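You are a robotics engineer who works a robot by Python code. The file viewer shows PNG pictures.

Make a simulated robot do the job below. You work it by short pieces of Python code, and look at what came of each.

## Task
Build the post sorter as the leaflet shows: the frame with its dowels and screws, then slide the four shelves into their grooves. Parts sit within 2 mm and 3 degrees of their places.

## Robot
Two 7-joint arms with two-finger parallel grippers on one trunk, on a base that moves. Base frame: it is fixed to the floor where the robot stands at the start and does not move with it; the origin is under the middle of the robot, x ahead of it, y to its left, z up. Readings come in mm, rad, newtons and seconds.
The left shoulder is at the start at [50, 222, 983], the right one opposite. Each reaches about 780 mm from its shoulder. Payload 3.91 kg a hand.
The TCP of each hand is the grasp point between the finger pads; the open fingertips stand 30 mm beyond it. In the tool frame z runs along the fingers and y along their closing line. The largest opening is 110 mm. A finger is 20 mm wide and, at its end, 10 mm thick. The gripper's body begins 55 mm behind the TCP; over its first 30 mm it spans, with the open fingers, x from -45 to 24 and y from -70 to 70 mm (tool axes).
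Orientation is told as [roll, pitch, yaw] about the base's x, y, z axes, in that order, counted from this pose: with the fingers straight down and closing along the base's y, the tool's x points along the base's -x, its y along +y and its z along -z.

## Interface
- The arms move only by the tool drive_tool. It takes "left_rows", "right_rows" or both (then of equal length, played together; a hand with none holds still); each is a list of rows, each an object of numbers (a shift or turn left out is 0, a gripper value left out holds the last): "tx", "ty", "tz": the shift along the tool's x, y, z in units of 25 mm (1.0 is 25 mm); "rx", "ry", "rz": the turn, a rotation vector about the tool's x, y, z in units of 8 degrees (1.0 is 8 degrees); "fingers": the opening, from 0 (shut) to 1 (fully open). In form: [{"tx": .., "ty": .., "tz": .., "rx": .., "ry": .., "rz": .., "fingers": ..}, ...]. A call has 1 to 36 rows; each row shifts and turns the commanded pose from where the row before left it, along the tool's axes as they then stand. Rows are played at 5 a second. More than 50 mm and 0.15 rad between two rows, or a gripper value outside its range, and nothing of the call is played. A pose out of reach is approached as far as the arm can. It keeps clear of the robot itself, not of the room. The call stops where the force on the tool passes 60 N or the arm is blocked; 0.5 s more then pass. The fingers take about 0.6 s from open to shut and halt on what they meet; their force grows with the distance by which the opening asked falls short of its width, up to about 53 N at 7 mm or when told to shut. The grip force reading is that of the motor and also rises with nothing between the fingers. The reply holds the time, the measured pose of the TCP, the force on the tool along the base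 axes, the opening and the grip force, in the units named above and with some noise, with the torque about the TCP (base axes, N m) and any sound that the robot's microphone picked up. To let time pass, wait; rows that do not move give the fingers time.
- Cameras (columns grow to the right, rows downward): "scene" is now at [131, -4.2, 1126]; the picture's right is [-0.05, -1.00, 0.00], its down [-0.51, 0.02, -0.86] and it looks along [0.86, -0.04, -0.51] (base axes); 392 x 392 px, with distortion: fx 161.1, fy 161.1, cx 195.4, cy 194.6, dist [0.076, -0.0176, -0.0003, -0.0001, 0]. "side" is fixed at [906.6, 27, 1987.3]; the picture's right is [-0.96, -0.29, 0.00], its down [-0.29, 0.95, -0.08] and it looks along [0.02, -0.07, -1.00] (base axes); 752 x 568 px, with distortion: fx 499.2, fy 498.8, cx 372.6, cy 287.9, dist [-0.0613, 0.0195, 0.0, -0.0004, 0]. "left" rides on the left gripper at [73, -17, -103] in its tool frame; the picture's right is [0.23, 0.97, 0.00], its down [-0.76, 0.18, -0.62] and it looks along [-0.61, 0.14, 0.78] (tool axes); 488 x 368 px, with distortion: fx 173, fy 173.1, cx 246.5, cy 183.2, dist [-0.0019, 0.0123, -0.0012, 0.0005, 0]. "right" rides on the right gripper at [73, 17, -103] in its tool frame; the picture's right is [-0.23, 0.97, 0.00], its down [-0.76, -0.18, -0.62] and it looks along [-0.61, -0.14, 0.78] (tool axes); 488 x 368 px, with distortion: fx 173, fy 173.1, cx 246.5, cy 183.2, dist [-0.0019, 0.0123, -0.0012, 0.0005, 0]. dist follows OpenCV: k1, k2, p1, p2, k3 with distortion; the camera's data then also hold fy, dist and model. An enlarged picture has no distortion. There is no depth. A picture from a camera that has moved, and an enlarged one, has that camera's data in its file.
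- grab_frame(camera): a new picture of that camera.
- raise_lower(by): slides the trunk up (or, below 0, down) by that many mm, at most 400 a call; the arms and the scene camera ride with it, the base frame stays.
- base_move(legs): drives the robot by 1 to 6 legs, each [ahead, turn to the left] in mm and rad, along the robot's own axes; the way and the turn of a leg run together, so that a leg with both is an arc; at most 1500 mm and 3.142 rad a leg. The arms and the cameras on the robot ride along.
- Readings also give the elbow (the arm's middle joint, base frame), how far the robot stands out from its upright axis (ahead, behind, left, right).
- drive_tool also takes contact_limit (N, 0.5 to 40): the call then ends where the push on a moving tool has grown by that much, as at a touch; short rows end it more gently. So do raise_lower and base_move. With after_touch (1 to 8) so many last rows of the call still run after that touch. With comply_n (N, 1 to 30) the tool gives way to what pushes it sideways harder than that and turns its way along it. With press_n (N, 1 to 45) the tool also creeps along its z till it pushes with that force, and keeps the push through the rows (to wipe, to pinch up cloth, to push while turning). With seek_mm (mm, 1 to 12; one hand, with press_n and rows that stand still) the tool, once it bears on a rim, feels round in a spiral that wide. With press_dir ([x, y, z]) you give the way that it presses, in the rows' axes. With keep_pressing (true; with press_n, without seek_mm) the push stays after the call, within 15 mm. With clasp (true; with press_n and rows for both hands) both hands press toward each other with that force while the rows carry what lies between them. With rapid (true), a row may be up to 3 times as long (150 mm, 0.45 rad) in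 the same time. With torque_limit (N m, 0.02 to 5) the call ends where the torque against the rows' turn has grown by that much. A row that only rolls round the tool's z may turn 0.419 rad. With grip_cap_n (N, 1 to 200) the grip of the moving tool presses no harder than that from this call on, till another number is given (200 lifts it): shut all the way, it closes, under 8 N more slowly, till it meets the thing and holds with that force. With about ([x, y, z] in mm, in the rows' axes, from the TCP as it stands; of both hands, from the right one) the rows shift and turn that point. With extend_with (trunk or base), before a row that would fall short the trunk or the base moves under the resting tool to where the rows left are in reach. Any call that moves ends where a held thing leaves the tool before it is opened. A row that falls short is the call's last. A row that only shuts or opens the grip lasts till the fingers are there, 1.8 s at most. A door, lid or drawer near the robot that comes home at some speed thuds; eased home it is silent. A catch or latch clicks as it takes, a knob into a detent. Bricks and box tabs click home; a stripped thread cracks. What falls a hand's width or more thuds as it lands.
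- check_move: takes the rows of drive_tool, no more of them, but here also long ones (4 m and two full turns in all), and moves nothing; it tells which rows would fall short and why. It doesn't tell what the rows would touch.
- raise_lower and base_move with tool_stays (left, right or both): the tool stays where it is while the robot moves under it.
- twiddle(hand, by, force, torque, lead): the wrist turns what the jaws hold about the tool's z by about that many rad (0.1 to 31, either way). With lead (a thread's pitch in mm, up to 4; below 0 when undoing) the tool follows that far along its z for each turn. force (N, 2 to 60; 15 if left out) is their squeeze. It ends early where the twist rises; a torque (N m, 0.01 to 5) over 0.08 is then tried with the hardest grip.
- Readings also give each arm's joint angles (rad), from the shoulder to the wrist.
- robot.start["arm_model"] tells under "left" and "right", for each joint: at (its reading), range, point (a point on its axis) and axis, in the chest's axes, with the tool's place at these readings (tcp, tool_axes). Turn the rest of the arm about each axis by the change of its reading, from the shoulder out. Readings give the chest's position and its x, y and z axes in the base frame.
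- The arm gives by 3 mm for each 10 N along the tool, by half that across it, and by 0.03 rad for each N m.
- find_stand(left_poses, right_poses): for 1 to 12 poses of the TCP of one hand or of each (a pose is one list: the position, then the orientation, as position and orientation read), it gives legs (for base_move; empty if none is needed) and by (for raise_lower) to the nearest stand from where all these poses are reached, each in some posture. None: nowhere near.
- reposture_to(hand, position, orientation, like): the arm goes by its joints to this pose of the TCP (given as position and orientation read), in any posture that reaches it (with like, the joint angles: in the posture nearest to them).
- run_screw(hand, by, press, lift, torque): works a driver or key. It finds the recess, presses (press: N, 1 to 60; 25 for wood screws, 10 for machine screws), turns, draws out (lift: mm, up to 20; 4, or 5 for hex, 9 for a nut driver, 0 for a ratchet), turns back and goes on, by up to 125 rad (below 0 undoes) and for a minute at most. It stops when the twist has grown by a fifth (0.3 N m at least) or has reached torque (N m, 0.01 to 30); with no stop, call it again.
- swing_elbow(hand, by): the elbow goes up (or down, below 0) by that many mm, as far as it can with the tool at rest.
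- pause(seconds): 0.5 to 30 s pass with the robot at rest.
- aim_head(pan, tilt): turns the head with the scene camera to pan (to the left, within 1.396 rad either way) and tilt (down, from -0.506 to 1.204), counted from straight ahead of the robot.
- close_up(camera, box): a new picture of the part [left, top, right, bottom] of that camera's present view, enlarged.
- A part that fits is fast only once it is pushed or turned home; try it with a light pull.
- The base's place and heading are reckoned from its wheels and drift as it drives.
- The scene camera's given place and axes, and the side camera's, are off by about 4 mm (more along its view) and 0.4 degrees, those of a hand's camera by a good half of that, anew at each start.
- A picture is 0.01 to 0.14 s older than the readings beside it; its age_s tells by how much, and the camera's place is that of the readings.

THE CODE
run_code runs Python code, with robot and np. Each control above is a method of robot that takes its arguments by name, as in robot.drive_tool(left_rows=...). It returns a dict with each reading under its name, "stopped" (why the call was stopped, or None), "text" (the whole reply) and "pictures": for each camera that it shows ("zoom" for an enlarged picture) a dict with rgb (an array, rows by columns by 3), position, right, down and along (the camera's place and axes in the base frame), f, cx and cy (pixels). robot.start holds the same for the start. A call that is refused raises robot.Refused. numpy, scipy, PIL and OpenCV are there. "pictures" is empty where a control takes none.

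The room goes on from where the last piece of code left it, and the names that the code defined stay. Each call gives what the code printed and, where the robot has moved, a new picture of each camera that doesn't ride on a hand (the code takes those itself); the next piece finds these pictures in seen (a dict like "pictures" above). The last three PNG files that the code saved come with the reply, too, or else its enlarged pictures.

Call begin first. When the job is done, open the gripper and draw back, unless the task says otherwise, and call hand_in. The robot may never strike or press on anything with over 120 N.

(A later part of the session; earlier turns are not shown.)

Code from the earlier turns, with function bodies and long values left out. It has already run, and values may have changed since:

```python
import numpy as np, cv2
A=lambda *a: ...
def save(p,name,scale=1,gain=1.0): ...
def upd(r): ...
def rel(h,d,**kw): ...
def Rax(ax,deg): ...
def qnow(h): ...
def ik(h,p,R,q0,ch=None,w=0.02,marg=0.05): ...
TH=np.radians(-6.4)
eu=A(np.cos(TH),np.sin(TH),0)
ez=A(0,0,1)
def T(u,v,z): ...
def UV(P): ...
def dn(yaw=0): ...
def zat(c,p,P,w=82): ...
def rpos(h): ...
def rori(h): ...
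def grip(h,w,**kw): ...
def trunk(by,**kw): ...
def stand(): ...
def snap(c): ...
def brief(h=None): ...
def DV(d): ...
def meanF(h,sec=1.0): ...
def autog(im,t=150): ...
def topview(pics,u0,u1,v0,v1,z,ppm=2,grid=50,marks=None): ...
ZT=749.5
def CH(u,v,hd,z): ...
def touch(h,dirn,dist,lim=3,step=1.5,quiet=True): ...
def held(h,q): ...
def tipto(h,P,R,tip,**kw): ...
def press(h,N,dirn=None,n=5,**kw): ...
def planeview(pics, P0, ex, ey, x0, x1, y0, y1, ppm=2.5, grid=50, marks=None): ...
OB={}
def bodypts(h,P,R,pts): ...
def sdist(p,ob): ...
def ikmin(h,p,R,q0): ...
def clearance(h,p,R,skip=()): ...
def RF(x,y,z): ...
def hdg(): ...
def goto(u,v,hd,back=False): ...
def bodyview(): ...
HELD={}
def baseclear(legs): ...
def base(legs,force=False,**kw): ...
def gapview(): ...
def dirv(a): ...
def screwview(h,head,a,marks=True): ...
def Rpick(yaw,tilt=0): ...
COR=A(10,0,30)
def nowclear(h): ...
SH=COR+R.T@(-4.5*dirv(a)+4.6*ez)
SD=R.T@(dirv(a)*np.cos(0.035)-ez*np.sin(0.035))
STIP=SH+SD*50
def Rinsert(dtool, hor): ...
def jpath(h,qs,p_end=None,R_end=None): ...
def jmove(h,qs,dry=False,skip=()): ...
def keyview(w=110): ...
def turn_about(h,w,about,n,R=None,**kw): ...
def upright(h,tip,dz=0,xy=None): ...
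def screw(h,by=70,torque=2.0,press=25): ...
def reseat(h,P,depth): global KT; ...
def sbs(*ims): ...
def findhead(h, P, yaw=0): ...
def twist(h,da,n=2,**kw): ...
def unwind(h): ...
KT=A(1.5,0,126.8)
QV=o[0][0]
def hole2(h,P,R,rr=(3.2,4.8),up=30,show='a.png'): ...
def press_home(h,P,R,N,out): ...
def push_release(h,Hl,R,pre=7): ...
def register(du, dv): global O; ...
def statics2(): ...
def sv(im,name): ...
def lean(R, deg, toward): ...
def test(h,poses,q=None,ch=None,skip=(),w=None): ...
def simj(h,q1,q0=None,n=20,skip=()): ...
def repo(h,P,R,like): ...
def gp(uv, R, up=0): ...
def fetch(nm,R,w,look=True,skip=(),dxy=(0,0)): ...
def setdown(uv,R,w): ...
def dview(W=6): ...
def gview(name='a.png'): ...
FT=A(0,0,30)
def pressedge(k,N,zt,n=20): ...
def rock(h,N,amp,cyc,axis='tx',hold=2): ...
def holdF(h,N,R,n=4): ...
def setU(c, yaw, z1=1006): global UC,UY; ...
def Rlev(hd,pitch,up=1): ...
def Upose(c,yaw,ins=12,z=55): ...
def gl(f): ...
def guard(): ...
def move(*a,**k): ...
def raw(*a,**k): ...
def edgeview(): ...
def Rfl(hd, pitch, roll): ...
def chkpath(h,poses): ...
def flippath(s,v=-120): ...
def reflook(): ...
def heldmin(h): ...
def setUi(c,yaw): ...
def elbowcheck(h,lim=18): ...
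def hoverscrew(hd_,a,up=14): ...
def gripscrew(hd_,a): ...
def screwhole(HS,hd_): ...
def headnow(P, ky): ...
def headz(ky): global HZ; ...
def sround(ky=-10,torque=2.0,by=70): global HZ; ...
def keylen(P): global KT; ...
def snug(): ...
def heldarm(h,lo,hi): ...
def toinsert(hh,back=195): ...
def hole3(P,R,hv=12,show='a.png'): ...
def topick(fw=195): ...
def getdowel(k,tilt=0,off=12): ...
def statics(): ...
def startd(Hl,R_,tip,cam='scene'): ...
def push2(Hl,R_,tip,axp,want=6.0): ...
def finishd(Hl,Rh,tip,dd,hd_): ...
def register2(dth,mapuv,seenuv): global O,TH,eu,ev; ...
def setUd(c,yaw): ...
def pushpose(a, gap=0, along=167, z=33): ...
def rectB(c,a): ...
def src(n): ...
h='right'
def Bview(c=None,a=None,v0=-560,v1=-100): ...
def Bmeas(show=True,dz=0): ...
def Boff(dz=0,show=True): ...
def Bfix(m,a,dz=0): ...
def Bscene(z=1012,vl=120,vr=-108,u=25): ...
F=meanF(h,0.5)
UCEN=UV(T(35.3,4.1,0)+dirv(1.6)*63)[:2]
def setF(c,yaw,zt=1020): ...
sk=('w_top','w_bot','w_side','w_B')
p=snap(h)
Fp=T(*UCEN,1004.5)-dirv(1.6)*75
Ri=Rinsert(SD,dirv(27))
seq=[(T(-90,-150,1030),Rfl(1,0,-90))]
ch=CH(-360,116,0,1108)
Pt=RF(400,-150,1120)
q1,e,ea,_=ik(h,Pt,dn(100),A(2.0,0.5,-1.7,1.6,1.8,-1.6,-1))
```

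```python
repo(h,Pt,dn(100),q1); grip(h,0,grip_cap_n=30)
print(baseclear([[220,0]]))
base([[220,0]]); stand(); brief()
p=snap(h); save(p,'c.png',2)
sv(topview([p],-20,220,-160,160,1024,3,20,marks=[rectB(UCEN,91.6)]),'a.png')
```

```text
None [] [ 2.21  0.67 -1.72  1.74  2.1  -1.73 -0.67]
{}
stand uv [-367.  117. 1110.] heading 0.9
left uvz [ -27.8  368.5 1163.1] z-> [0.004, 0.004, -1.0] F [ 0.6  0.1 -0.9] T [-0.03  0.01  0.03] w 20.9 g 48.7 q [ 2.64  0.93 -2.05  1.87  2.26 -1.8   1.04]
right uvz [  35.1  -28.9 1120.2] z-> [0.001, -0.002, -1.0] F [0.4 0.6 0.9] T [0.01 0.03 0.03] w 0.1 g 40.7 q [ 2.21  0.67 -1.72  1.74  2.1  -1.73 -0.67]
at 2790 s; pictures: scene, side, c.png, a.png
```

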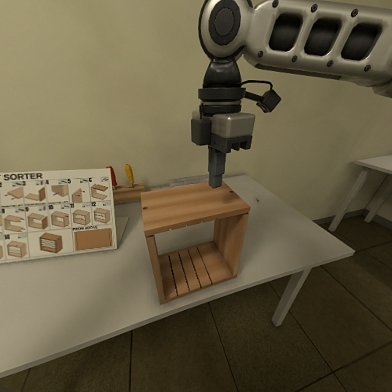

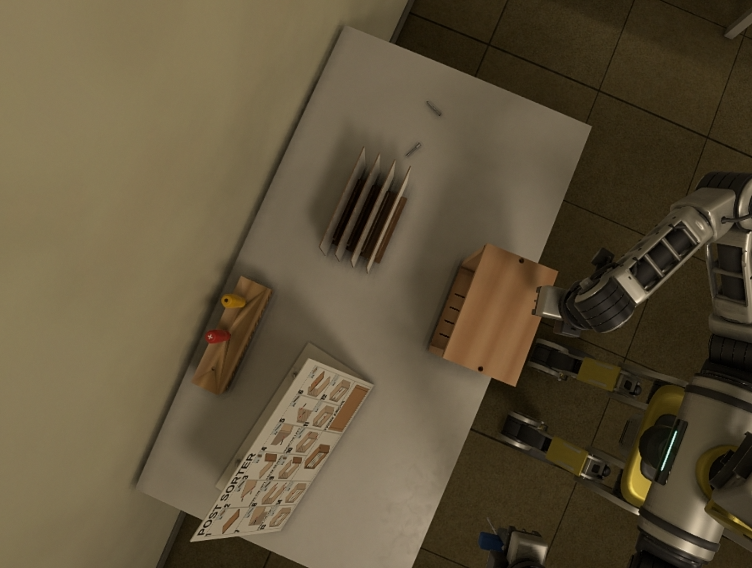

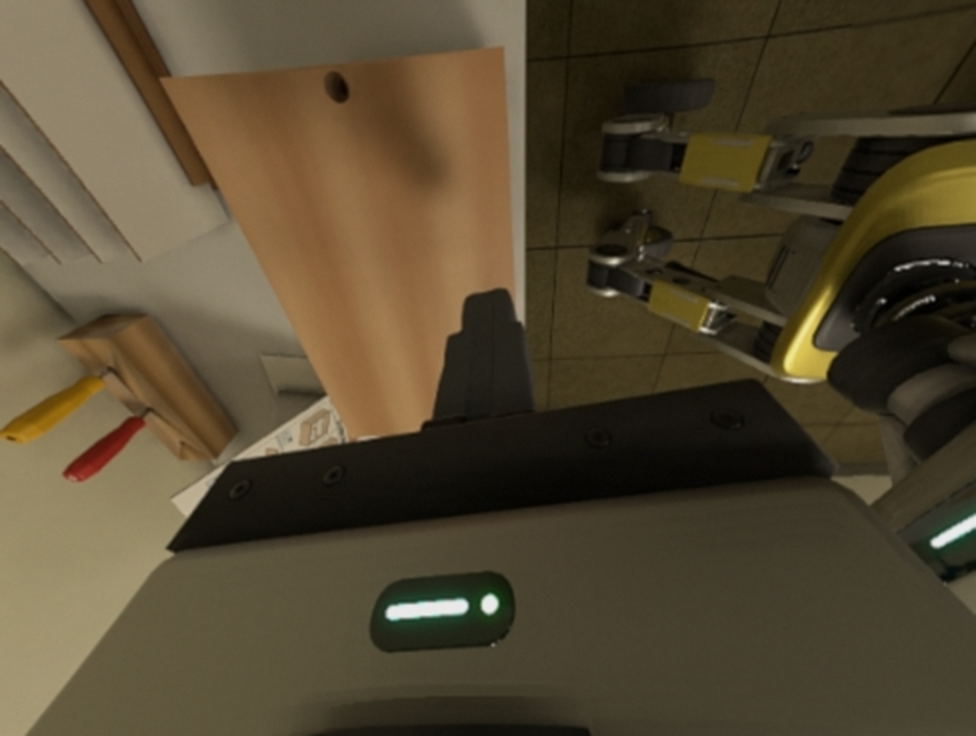

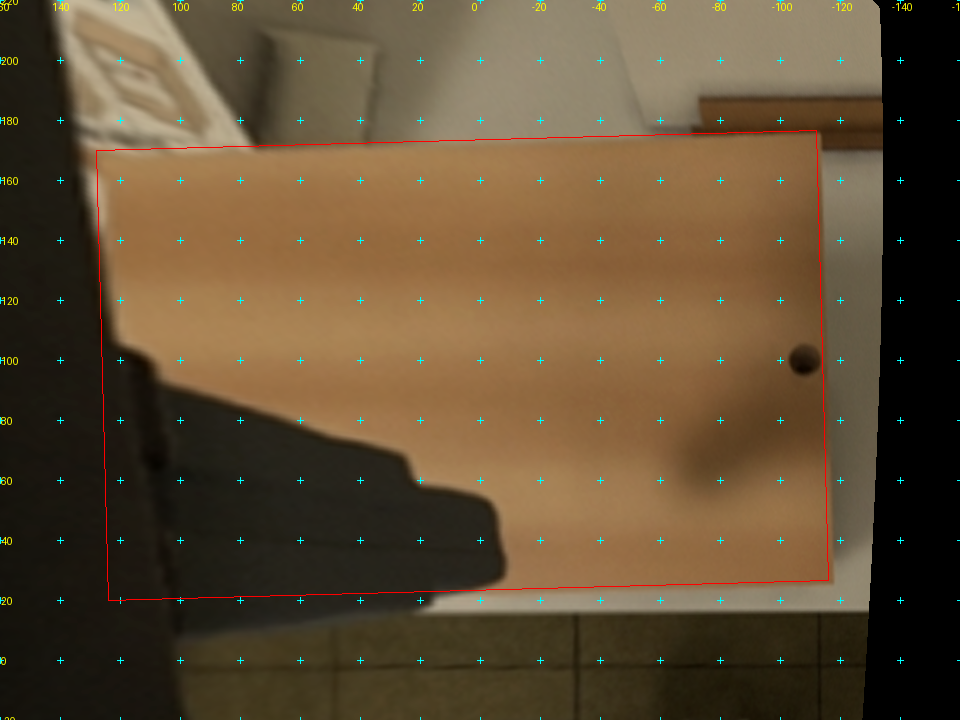

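```python
UCEN=A(97.5,4.5); UYAW=1.6
def Fpt(x,y,z): return T(*UCEN,z)+dirv(UYAW)*x+dirv(UYAW+90)*y
def pressat(x,y,N,n=12,yaw=91.6,z0=1033,rk=0):
    R=dn(yaw)
    tipto(h,Fpt(x,y,z0),R,FT,skip=sk,step=25)
    touch(h,-ez,20,lim=3); za=rpos(h)[2]-30
    press(h,N,n=n)
    if rk: rock(h,N,rk,2)
    zb=rpos(h)[2]-30
    raw(h,ez*(N*0.3+12),4)
    print('at',x,y,'touch %.1f pressed %.1f'%(za,zb),'now',round(rpos(h)[2]-30,1))
for x,y in[(45,-104),(45,104),(-45,104),(-45,-104)]: pressat(x,y,30)
Bscene(u=23,vl=118,vr=-110,z=1008)
```

```text
press [ 144.3  -98.  1050.7] F [-0.4 -3.7 24.4] None []
at 45 -104 touch 1025.7 pressed 1020.7 now 1025.2
press [ 140.9  109.1 1051.6] F [ 2.2  1.  24.6] None []
at 45 104 touch 1023.8 pressed 1021.6 now 1024.8
press [  49.9  109.2 1050.5] F [-0.3 -2.2 25.8] None []
at -45 104 touch 1021.4 pressed 1020.5 now 1027.2
press [  55.7 -100.4 1050.9] F [-1.3 -3.7 25.8] None []
at -45 -104 touch 1021.7 pressed 1020.9 now 1026.6
at 2823 s; pictures: scene, side, b.png
```

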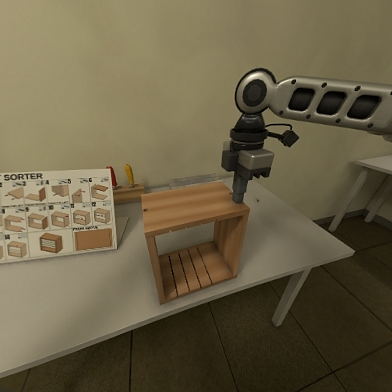

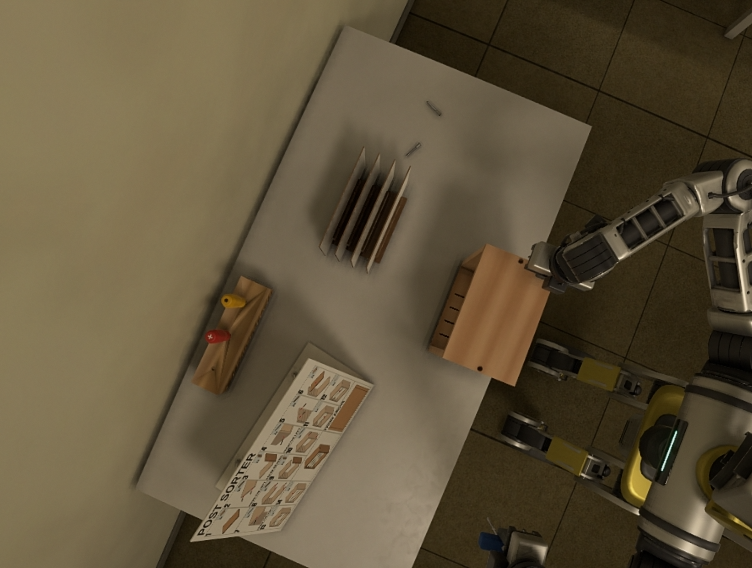

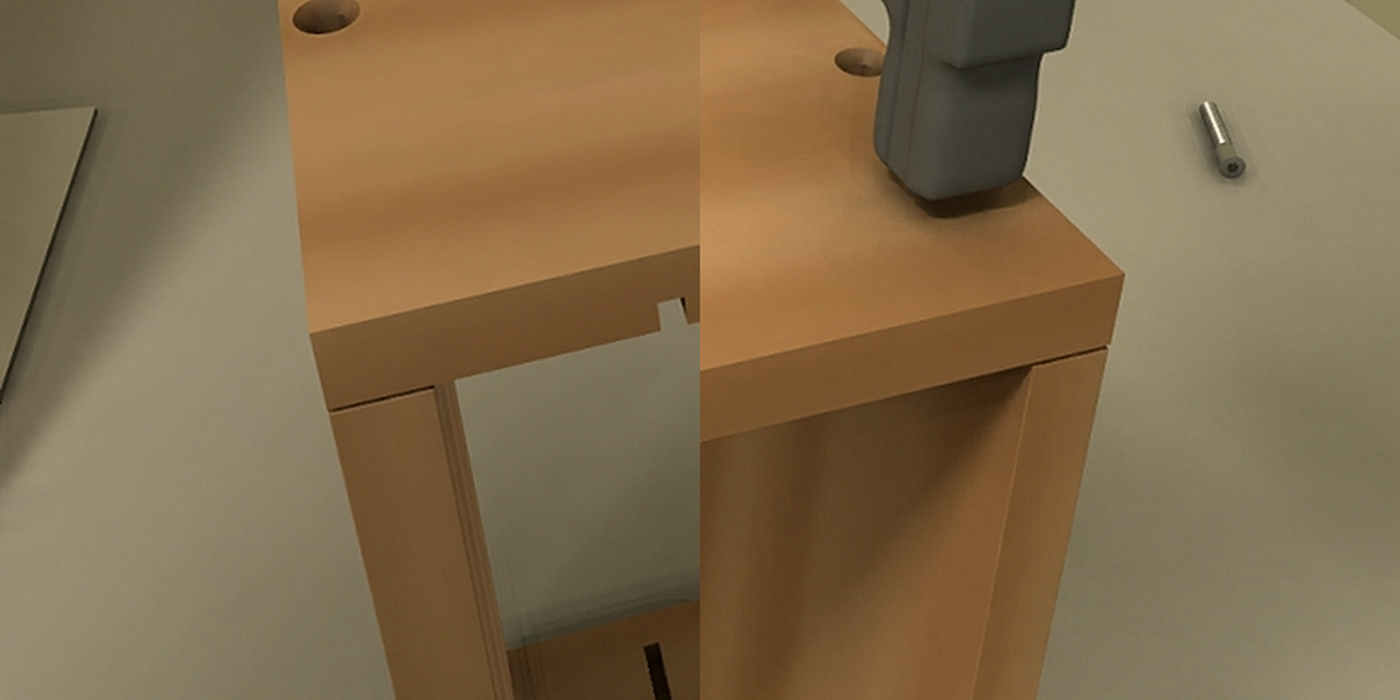

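```python
def pressat(x,y,N,n=16,yaw=91.6,z0=1031,rk=0):
    R=dn(yaw)
    tipto(h,Fpt(x,y,z0),R,FT,skip=sk,step=25)
    touch(h,-ez,20,lim=3); za=rpos(h)[2]-30
    press(h,N,n=n)
    if rk: rock(h,N,rk,2)
    zb=rpos(h)[2]-30
    raw(h,ez*(N*0.4+16),4)
    print('at',x,y,'touch %.1f pressed %.1f'%(za,zb),'now',round(rpos(h)[2]-30,1))
rel(h,ez*6)
for x,y in[(50,-106),(50,106),(-50,106),(-50,-106)]: pressat(x,y,45)
rel(h,ez*30)
Bscene(u=23,vl=118,vr=-110,z=1008)
```

```text
press [ 149.2 -100.3 1049. ] F [ 0.2 -5.8 37.7] None []
at 50 -106 touch 1020.7 pressed 1019.0 now 1027.0
press [ 144.9  111.9 1049.6] F [ 1.5 -1.5 38.5] None []
at 50 106 touch 1019.2 pressed 1019.6 now 1029.4
press [  44.1  109.1 1048.7] F [ 1.5 -4.9 39. ] None []
at -50 106 touch 1019.6 pressed 1018.7 now 1031.1
press [  50.2 -103.1 1048. ] F [-0.6 -2.6 39.1] None []
at -50 -106 touch 1020.2 pressed 1018.0 now 1032.7
at 2860 s; pictures: scene, side, b.png
```

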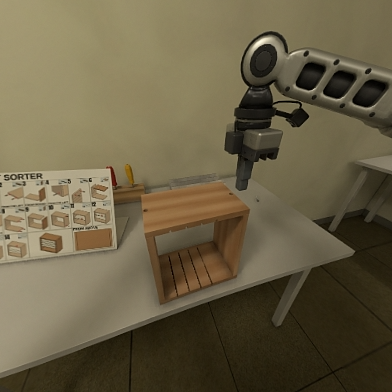

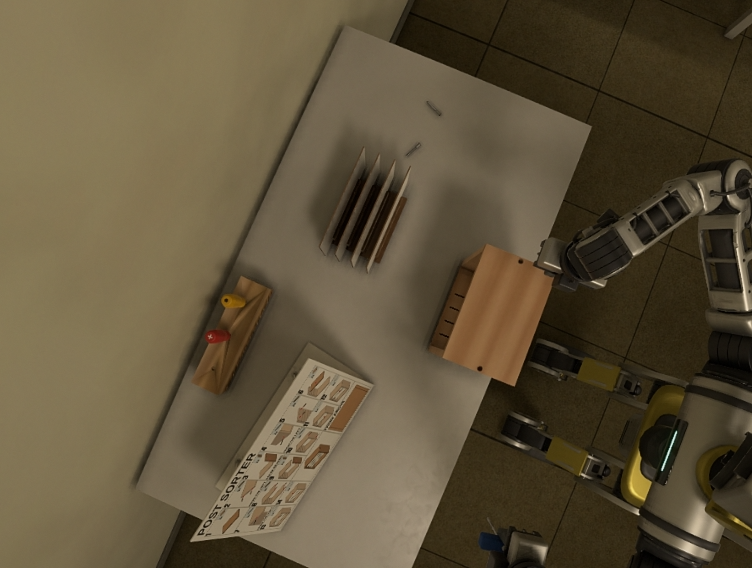

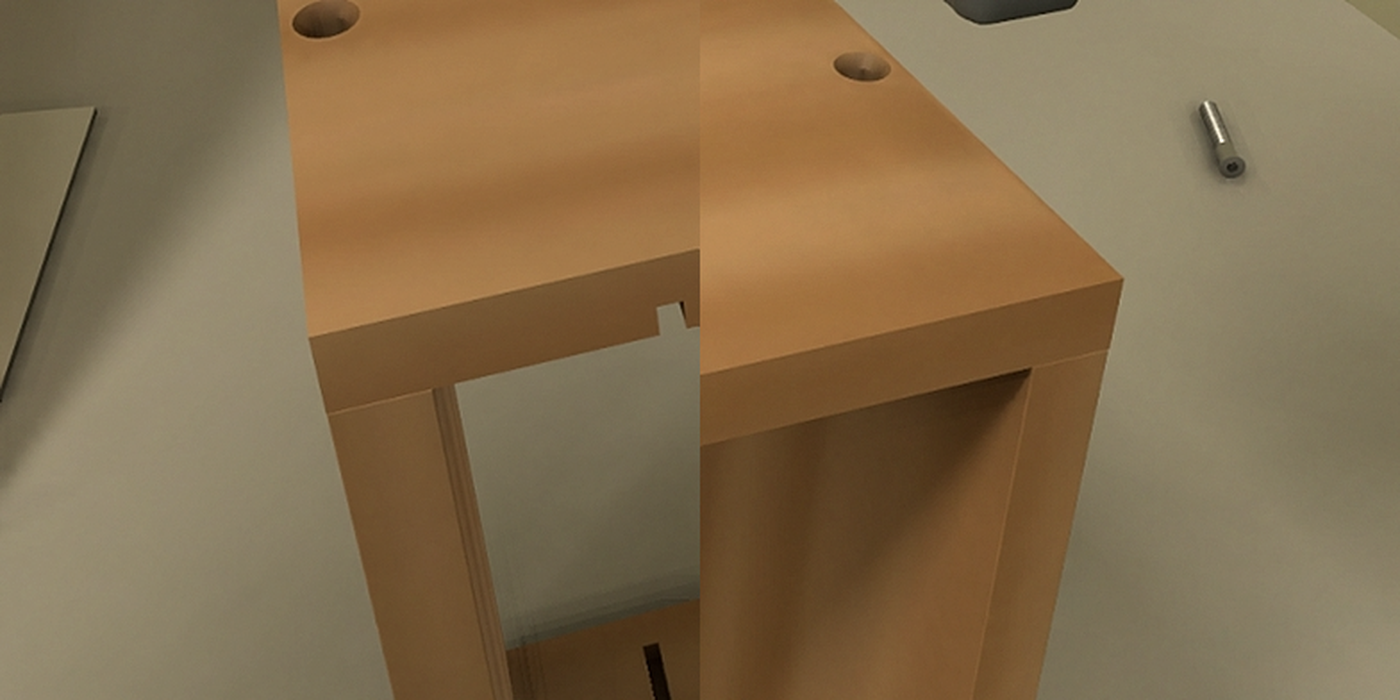

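```python
sd=snap('side'); ims=[]
for P in (T(206.5,148,1004.5),T(220.5,-77,1004.5)):
    ims.append(autog(zat('side',sd,P,40)['rgb']))
sv(sbs(*ims),'a.png')
S3=(A(388,-353),np.degrees(np.arctan2(41,20))); S4=(A(375,-442),np.degrees(np.arctan2(-18,46))); print(S3,S4)
HL=Fpt(0,112.5,1019.5); HR=Fpt(0,-112.5,1019.5); setF(UCEN,-88.4,1020)
for st in [(-183,-250,40,1108),(-230,-300,22,1108),(-275,-350,0,1108)]:
    ch=CH(*st); print('---',st)
    for hd_,a in (S3,S4):
        R_=Rpick(a,8); P=T(*hd_,ZT)-R_@COR
        q,e,ea,pts=ik(h,P,R_,A(1.5,0.4,-1.9,1.3,1.6,-1.2,-0.3 if a>0 else 1.2),ch); print(q,round(e,1),round(np.linalg.norm(pts[5]-pts[1])),UV(pts[3]).round())
```

```text
(array([ 388., -353.]), np.float64(63.99665415548856)) (array([ 375., -442.]), np.float64(-21.370622269343183))
--- (-183, -250, 40, 1108)
[ 0.91  1.46 -1.32  1.75  1.44 -1.04 -0.12] 0.0 406 [ 220. -585. 1080.]
[ 0.8   1.66 -1.34  1.84  1.32 -1.01  1.37] 0.0 387 [ 188. -618. 1116.]
--- (-230, -300, 22, 1108)
[ 1.22  0.71 -1.44  1.16  1.41 -1.24 -0.29] 0.0 512 [ 176. -568. 1029.]
[ 1.22  0.93 -1.5   1.36  1.27 -1.28  1.25] 0.0 480 [ 154. -628. 1042.]
--- (-275, -350, 0, 1108)
[ 1.33 -0.25 -1.45  0.14  1.45 -1.16 -0.75] 47.9 587 [  51. -480. 1041.]
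[ 1.35 -0.16 -1.77  0.14  1.61 -1.18  0.71] 19.2 587 [  57. -505. 1039.]
at 2860 s; pictures: a.png
```

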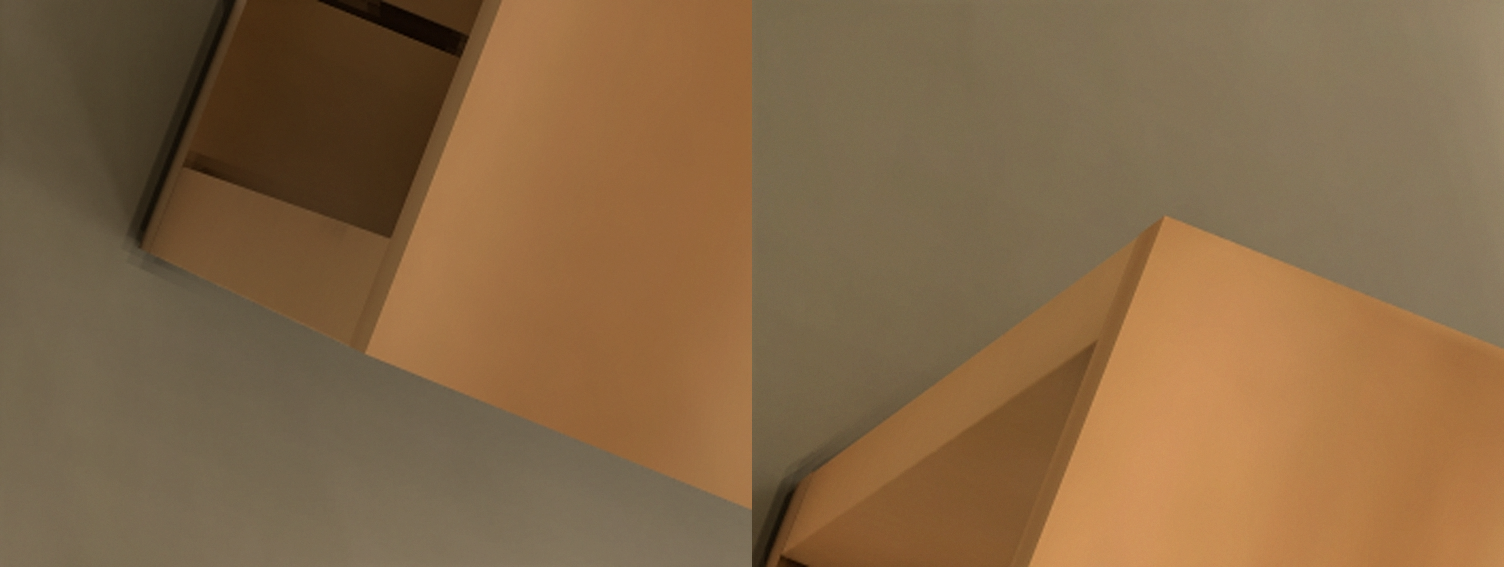

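```python
Pt=RF(340,-250,1110); test(h,[(Pt,dn(90))]); move(h,Pt,dn(90)); grip(h,28,grip_cap_n=200)
base([[-120,0]]); goto(-475,-420,30); 
print(baseclear([[300,0]]))
r=base([[300,0]]); stand(); print(r['stopped']); brief()
```

```text
[ -24. -131. 1110.] q [ 2.27  1.06 -1.71  2.01  2.09 -1.84 -0.56] err 0.0 marg 0.16 sw 348 elb [-184. -354. 1213.] {}
stand uv [-491. -411. 1110.] heading 31.2
{}
stand uv [-241. -259. 1110.] heading 31.2
None
left uvz [ -78.2  128.8 1163.1] z-> [0.001, 0.003, -1.0] F [ 0.  -0.7 -0.5] T [-0.02 -0.02 -0.02] w 20.9 g 48.2 q [ 2.64  0.93 -2.05  1.87  2.26 -1.8   1.04]
right uvz [ 177.2 -297.8 1108.8] z-> [0.0, 0.001, -1.0] F [-0.3  0.3  0.3] T [ 0.04 -0.02  0.  ] w 28.2 g 0.1 q [ 2.04  1.06 -1.44  2.02  2.03 -1.94 -0.5 ]
at 2880 s; pictures: scene, side
```

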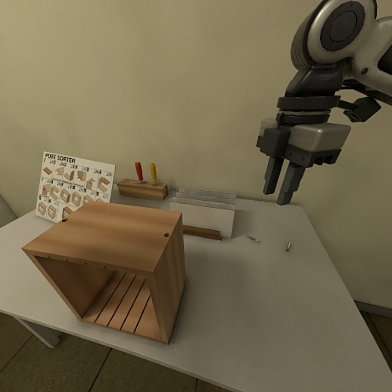

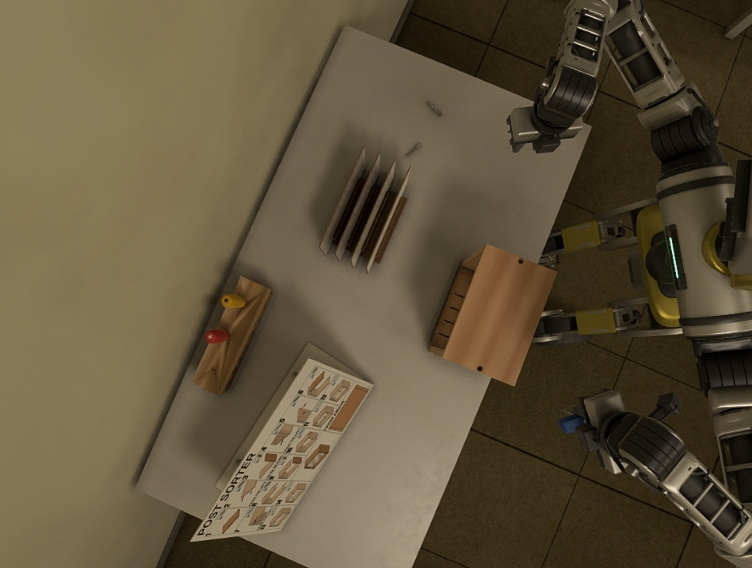

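```python
R_=Rpick(64,8); P=T(380,-375,ZT+90)-R_@COR
test(h,[(T(300,-360,1000),dn(80)),(P,R_),(T(388,-353,ZT)-R_@COR,R_)])
move(h,T(300,-360,1000),dn(80),step=30); move(h,P,R_,step=25); upd(robot.pause(seconds=0.5))
p=snap(h); sc=snap('scene')
a=topview([p,zat(h,p,T(398,-333,ZT),82),zat(h,p,T(398,-451,ZT),82)],340,460,-490,-280,ZT+3.5,4,20)
b=topview([zat('scene',sc,T(398,-390,ZT),70)],340,460,-490,-280,ZT+3.5,4,20)
sv(np.vstack([np.array(a),np.array(b)]),'a.png')
```

```text
[ 300. -360. 1000.] q [ 1.9   1.24 -1.71  1.79  1.71 -1.72 -0.3 ] err 0.0 marg 0.21 sw 397 elb [ 152. -604. 1145.] {}
[ 383. -370.  871.] q [ 1.33  1.2  -1.42  1.49  1.53 -1.36 -0.3 ] err 0.0 marg 0.47 sw 459 elb [ 162. -591. 1083.] {}
[ 391. -348.  781.] q [ 1.08  1.05 -1.31  1.32  1.42 -1.22 -0.32] err 0.0 marg 0.79 sw 487 elb [ 171. -560. 1036.] {}
at 2884 s; pictures: scene, side, a.png
```

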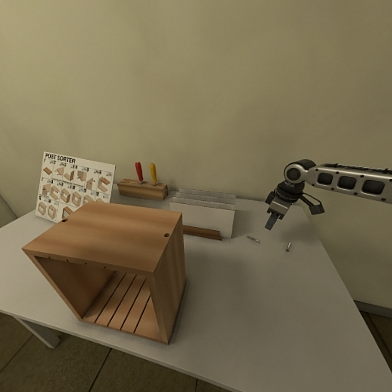

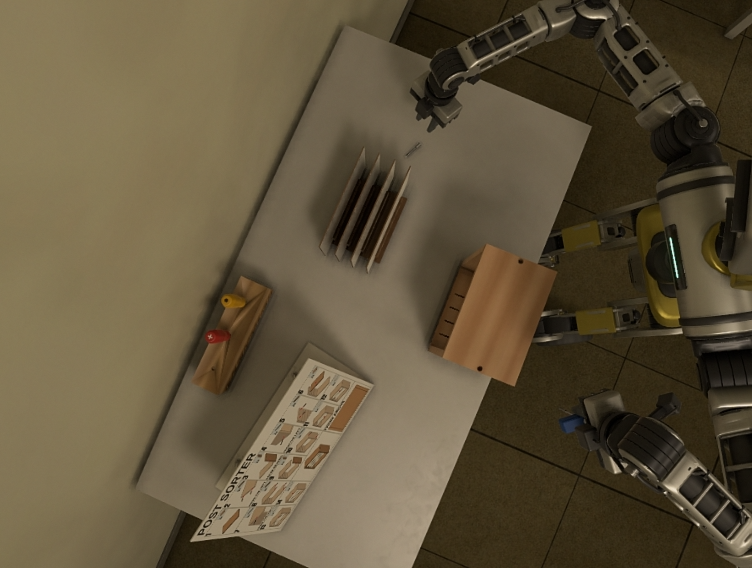

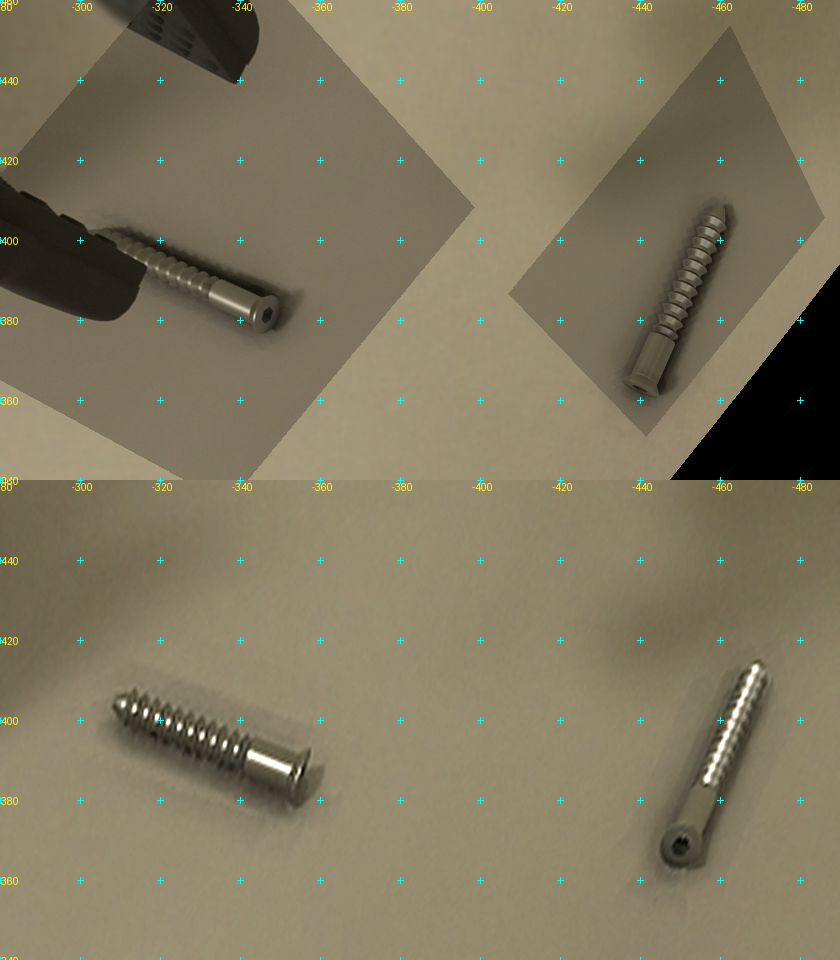

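```python
hd3=(381.3,-346.7); hoverscrew(hd3,65); brief(h)
```

```text
right uvz [ 385.2 -337.4  796.1] z-> [0.056, 0.126, -0.99] F [0.2 0.2 0. ] T [-0.03 -0.02  0.  ] w 28.2 g 0.0 q [ 1.39  1.06 -1.73  1.36  1.59 -1.1  -0.29]
at 2886 s; pictures: scene, side, b.png
```

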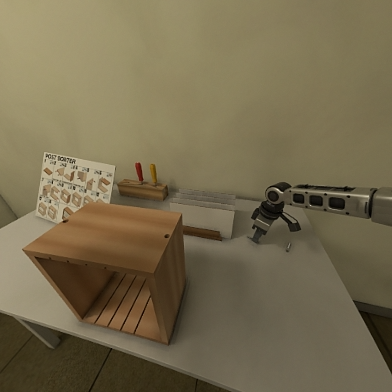

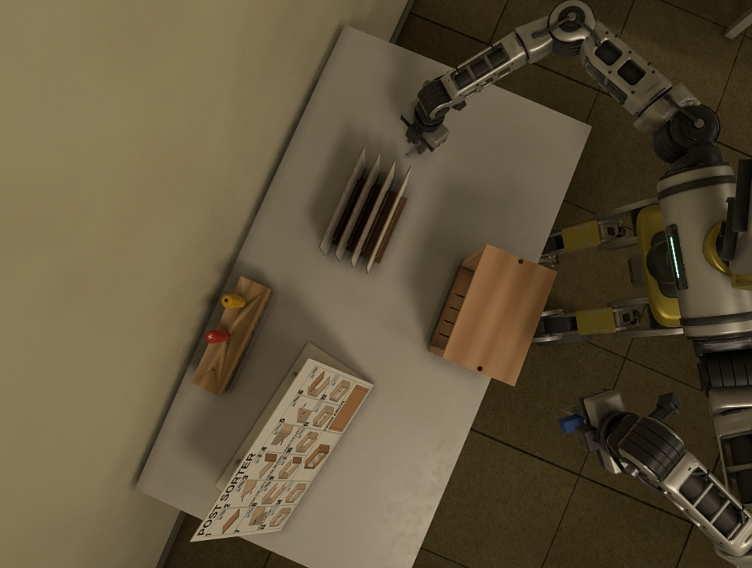

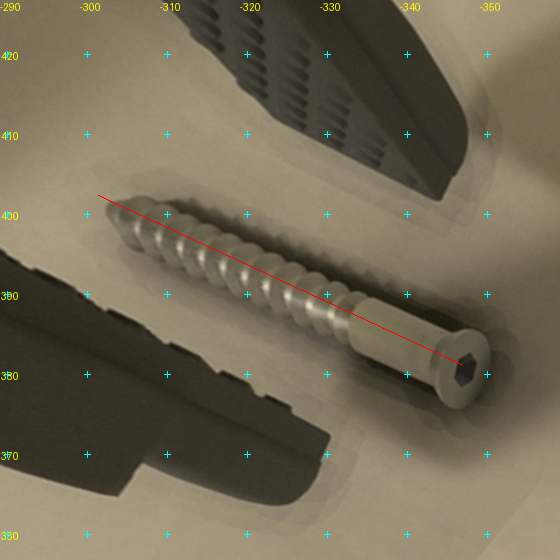

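```python
gripscrew((380.6,-347.2),66)
```

```text
True [ 382.17 -343.13  750.6 ]
right uvz [ 384.6 -337.9  781.8] z-> [0.054, 0.129, -0.99] F [-0.1  0.1 -0.5] T [ 0.   -0.02  0.  ] w 5.3 g 53.0 q [ 1.35  1.04 -1.73  1.33  1.59 -1.07 -0.32]
5.3
at 2891 s; pictures: scene, side, a.png
```

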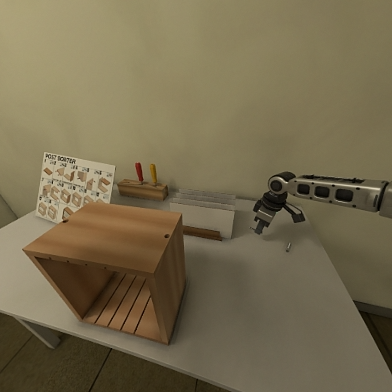

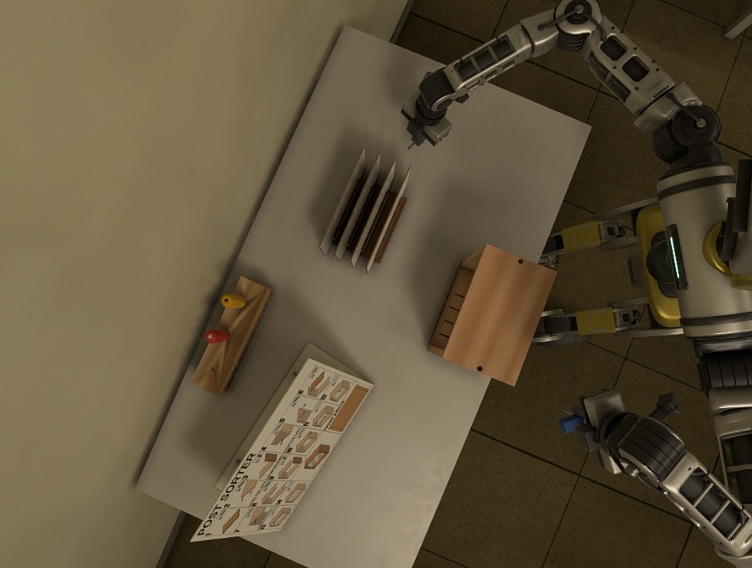

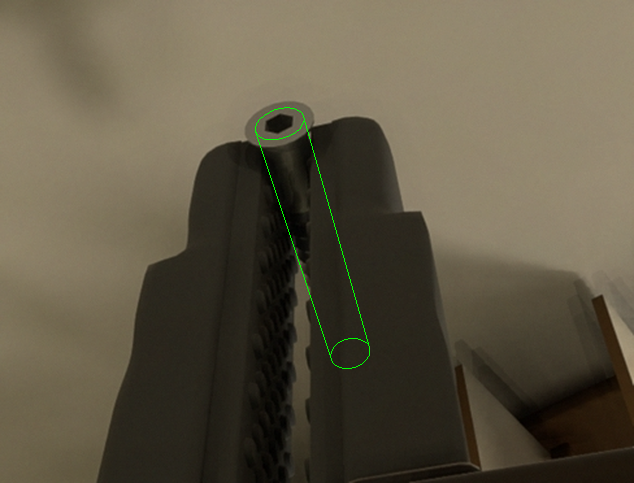

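```python
move(h,T(300,-360,1000),dn(80),step=25)
for hd_ in (100,115,130,145):
    Ri=Rinsert(SD,dirv(hd_)); print('--',hd_)
    test(h,[(T(230,-280,1110),Rlev(hd_-10,55,1)),(HR+ez*25-Ri@STIP,Ri),(HR-ez*18-Ri@STIP,Ri)])
p=snap('scene'); sv(topview([p,zat('scene',p,HR,120)],0,200,-160,40,1019.5,4,20,marks=[rectB(UCEN,91.6),UV(HR)[:2]]),'a.png')
```

```text
-- 100
[ 230. -280. 1110.] q [ 1.87  1.36 -1.37  2.    2.03 -1.4   2.84] err 0.0 marg 0.16 sw 350 elb [ 128. -631. 1145.] {}
[ 105. -134. 1085.] q [ 1.81  1.26 -1.83  2.41  2.15 -0.12  2.58] err 0.0 marg 0.10 sw 247 elb [ 150. -606. 1139.] {}
[ 105. -134. 1042.] q [ 1.52  1.26 -1.71  2.4   2.14 -0.08  2.42] err 0.0 marg 0.12 sw 250 elb [ 152. -605. 1110.] {('finger', 'w_bot'): 8, ('finger', 'w_B'): 8}
-- 115
[ 230. -280. 1110.] q [ 1.84  1.31 -1.37  1.89  2.15 -1.48  2.54] err 0.0 marg 0.23 sw 376 elb [ 138. -620. 1147.] {}
[ 112. -132. 1085.] q [ 0.85  1.05 -0.73  2.2   2.19 -0.71  2.39] err 0.0 marg 0.32 sw 302 elb [ 156. -573. 1024.] {}
[ 112. -132. 1042.] q [ 0.63  0.98 -0.62  2.19  2.1  -0.75  2.32] err 0.0 marg 0.33 sw 305 elb [ 138. -571.  986.] {('finger', 'w_bot'): 8, ('finger', 'w_B'): 8}
-- 130
[ 230. -280. 1110.] q [ 1.84  1.24 -1.41  1.77  2.25 -1.59  2.27] err 0.0 marg 0.20 sw 401 elb [ 151. -604. 1152.] {}
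[ 118. -129. 1085.] q [ 0.79  0.78 -0.55  1.97  2.23 -1.14  2.28] err 0.0 marg 0.51 sw 357 elb [ 162. -512.  976.] {}
[ 118. -129. 1042.] q [ 0.65  0.74 -0.5   1.96  2.17 -1.18  2.2 ] err 0.0 marg 0.56 sw 360 elb [ 143. -513.  948.] {('finger', 'w_bot'): 8, ('finger', 'w_B'): 8}
-- 145
[ 230. -280. 1110.] q [ 1.88  1.16 -1.48  1.66  2.32 -1.7   2.01] err 0.0 marg 0.17 sw 424 elb [ 163. -584. 1161.] {}
[ 123. -123. 1085.] q [ 0.91  0.65 -0.62  1.73  2.35 -1.42  2.15] err 0.0 marg 0.43 sw 410 elb [ 177. -465.  981.] {}
[ 123. -123. 1042.] q [ 0.81  0.64 -0.62  1.72  2.3  -1.44  2.06] err 0.0 marg 0.56 sw 412 elb [ 164. -471.  961.] {('body', 'w_bot'): 28, ('body', 'w_B'): 28, ('finger', 'w_bot'): 8, ('finger', 'w_B'): 8}
at 2894 s; pictures: scene, side, a.png
```

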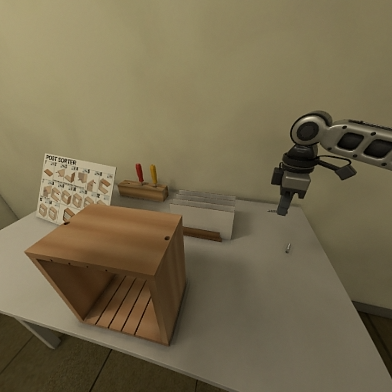

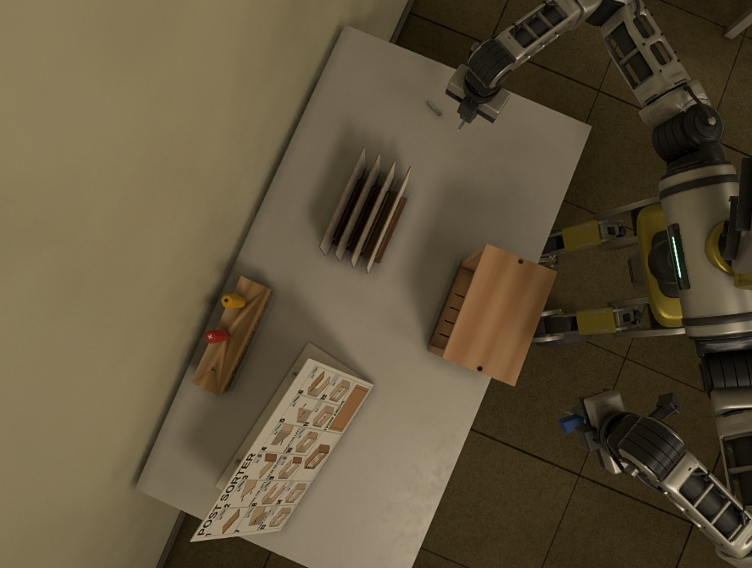

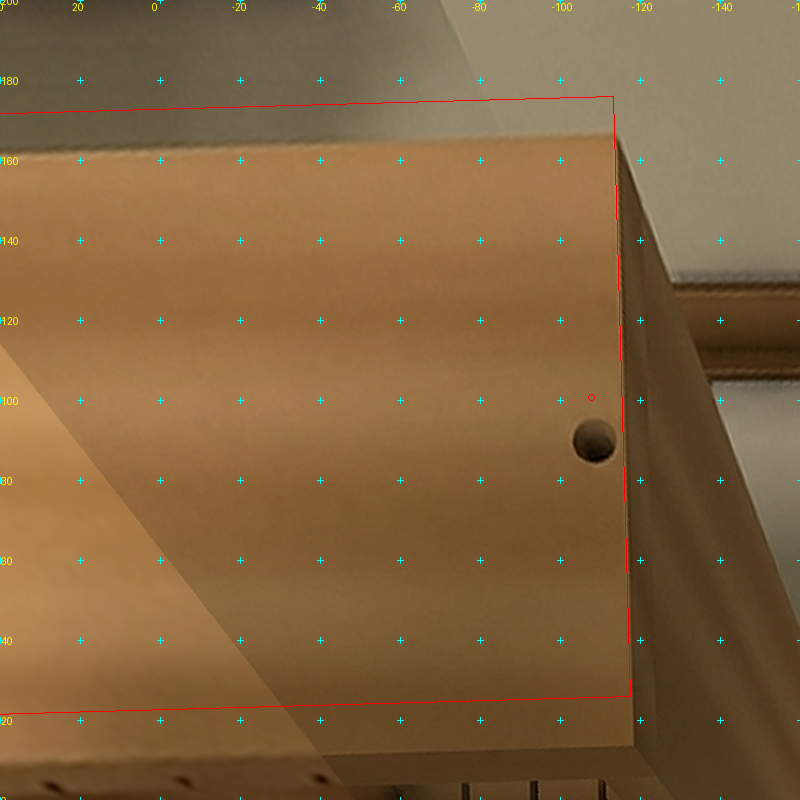

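```python
register(-9,2); setF(UCEN,-88.4,1020); HR=Fpt(0,-112.5,1019.5); HL=Fpt(0,112.5,1019.5)
hd_=125; Ri=Rinsert(SD,dirv(hd_))
seq=[(T(290,-330,1080),dn(10)),(T(270,-300,1100),dn(-55)),(T(200,-220,1110),Rlev(hd_,50,1)),(HR+ez*40-dirv(hd_)*30-Ri@STIP,Rlev(hd_,40,1))]
test(h,seq)
if chkpath(h,seq):
    for P,R in seq: move(h,P,R,step=25); 
    elbowcheck(h)
    X,Y,Ri=screwhole(HR,hd_); elbowcheck(h)
```

```text
[ 290. -330. 1080.] q [ 2.14  1.11 -1.8   1.74  1.87 -1.81  1.01] err 0.0 marg 0.20 sw 408 elb [ 167. -580. 1196.] {}
[ 270. -300. 1100.] q [ 2.22  1.02 -1.84  1.75  1.95 -1.8   2.23] err 0.0 marg 0.20 sw 407 elb [ 170. -561. 1218.] {}
[ 200. -220. 1110.] q [ 1.77  1.12 -1.36  1.84  2.29 -1.45  2.33] err 0.0 marg 0.35 sw 387 elb [ 181. -574. 1152.] {}
[ 133. -155. 1100.] q [ 1.62  1.02 -1.26  2.02  2.26 -1.15  2.5 ] err 0.0 marg 0.50 sw 346 elb [ 196. -547. 1132.] {}
9 every row is in reach
  elbow [ 194. -552. 1150.] clear 214 [ 1.8   1.03 -1.44  2.    2.34 -1.11  2.45]
  hole [  98.91 -107.99 1019.5 ] r 5.38 sc 0.95
  hole [ 100.04 -107.71 1019.5 ] r 5.32 sc 1.00
[  99.32 -107.57 1018.89] [0.55, 0.55]
  elbow [ 172. -592. 1082.] clear 165 [ 1.31  1.19 -1.28  2.18  2.7  -0.71  1.93]
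at 2905 s; pictures: scene, side, a.png
```

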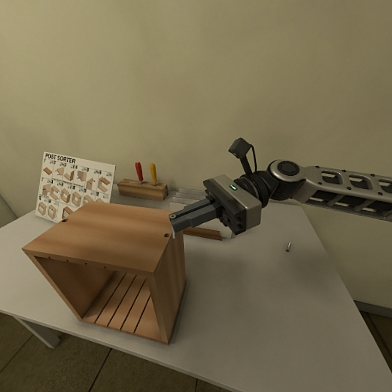

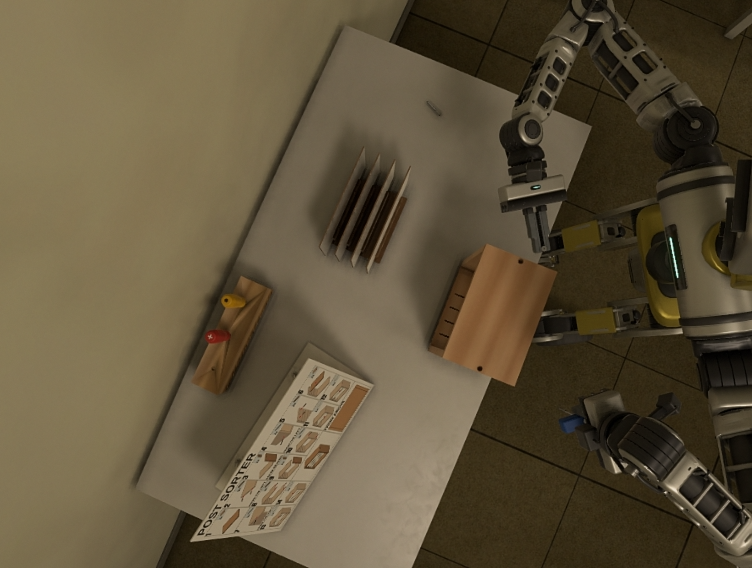

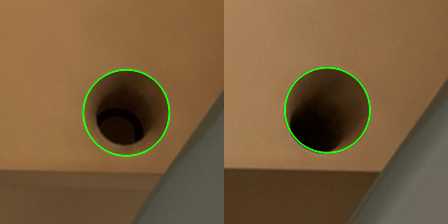

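```python
HS=(X+Y)/2; HS[2]=1019.5
tipto(h,HS+ez*12,Ri,STIP,skip=sk); tipto(h,HS+ez*3,Ri,STIP,skip=sk,step=4); upd(robot.pause(seconds=0.5)); print(UV(held(h,STIP)).round(1),UV(HS).round(1),qnow(h))
sc=snap('scene'); z=zat('scene',sc,HS+ez*15,45); save(z,'a.png',2)
```

```text
[  99.7 -107.7 1022.5] [  99.7 -107.6 1019.5] [ 1.15  1.07 -1.13  2.08  2.56 -0.75  2.  ]
at 2907 s; pictures: scene, side, a.png
```

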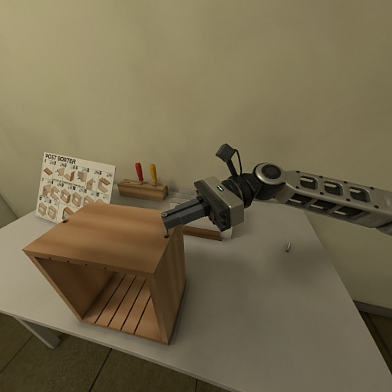

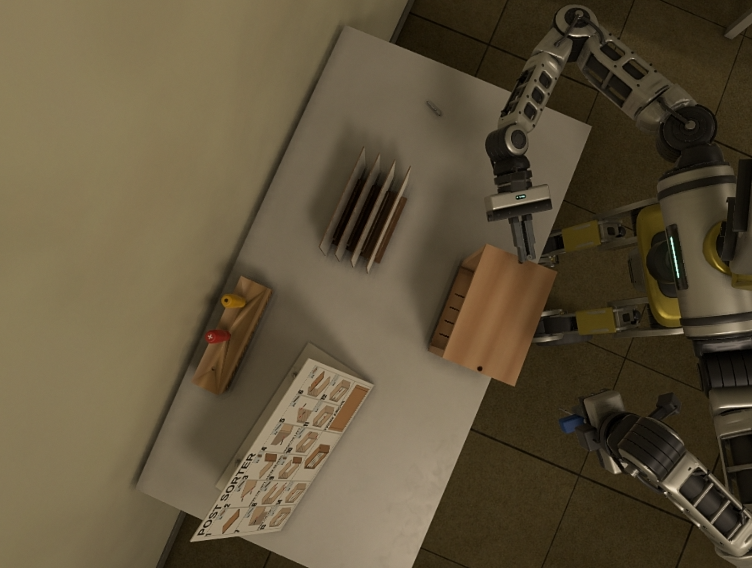

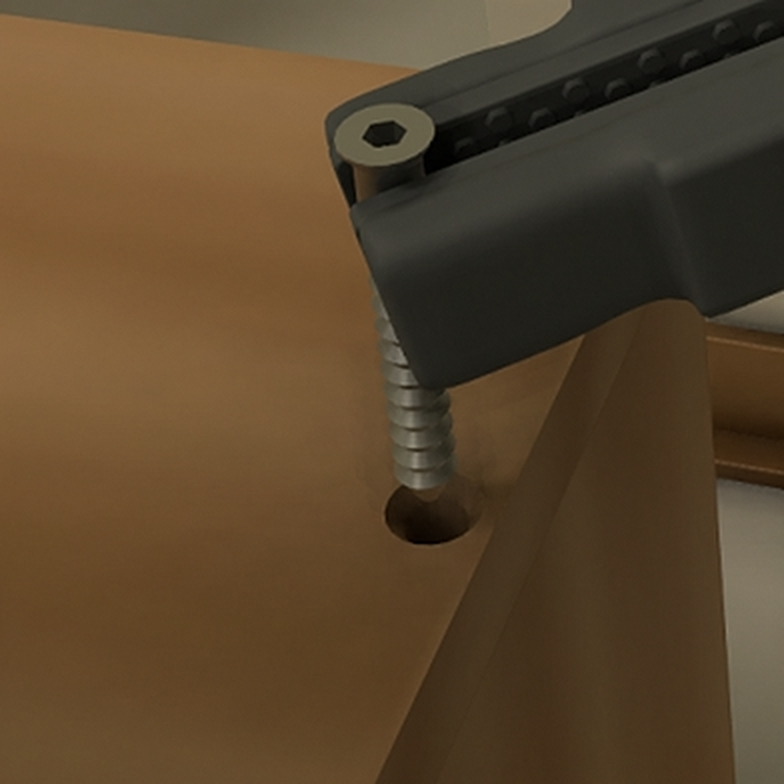

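```python
ok=touch(h,-ez,26,lim=3); d=1019.5-held(h,STIP)[2]; print(ok,round(d,1),meanF(h,0.5).round(1))
if ok and d>14:
    grip(h,26); HELD[h]=[]; rel(h,-dirv(hd_)*30+ez*8,step=6); rel(h,ez*30)
    OB['screw']=(HS+ez*16,np.eye(3),A(5,5,16))
sc=snap('scene'); z=zat('scene',sc,HS+ez*15,45); save(z,'a.png',2); brief(h)
```

```text
True 9.4 [ 0.3 -0.1 -0.5]
right uvz [ 116.2 -130.4 1051. ] z-> [-0.562, 0.809, -0.174] F [-0.5  0.2 -0.6] T [ 0.   -0.01  0.01] w 5.3 g 53.1 q [ 1.11  1.07 -1.13  2.08  2.56 -0.75  1.97]
at 2910 s; pictures: scene, side, a.png
```

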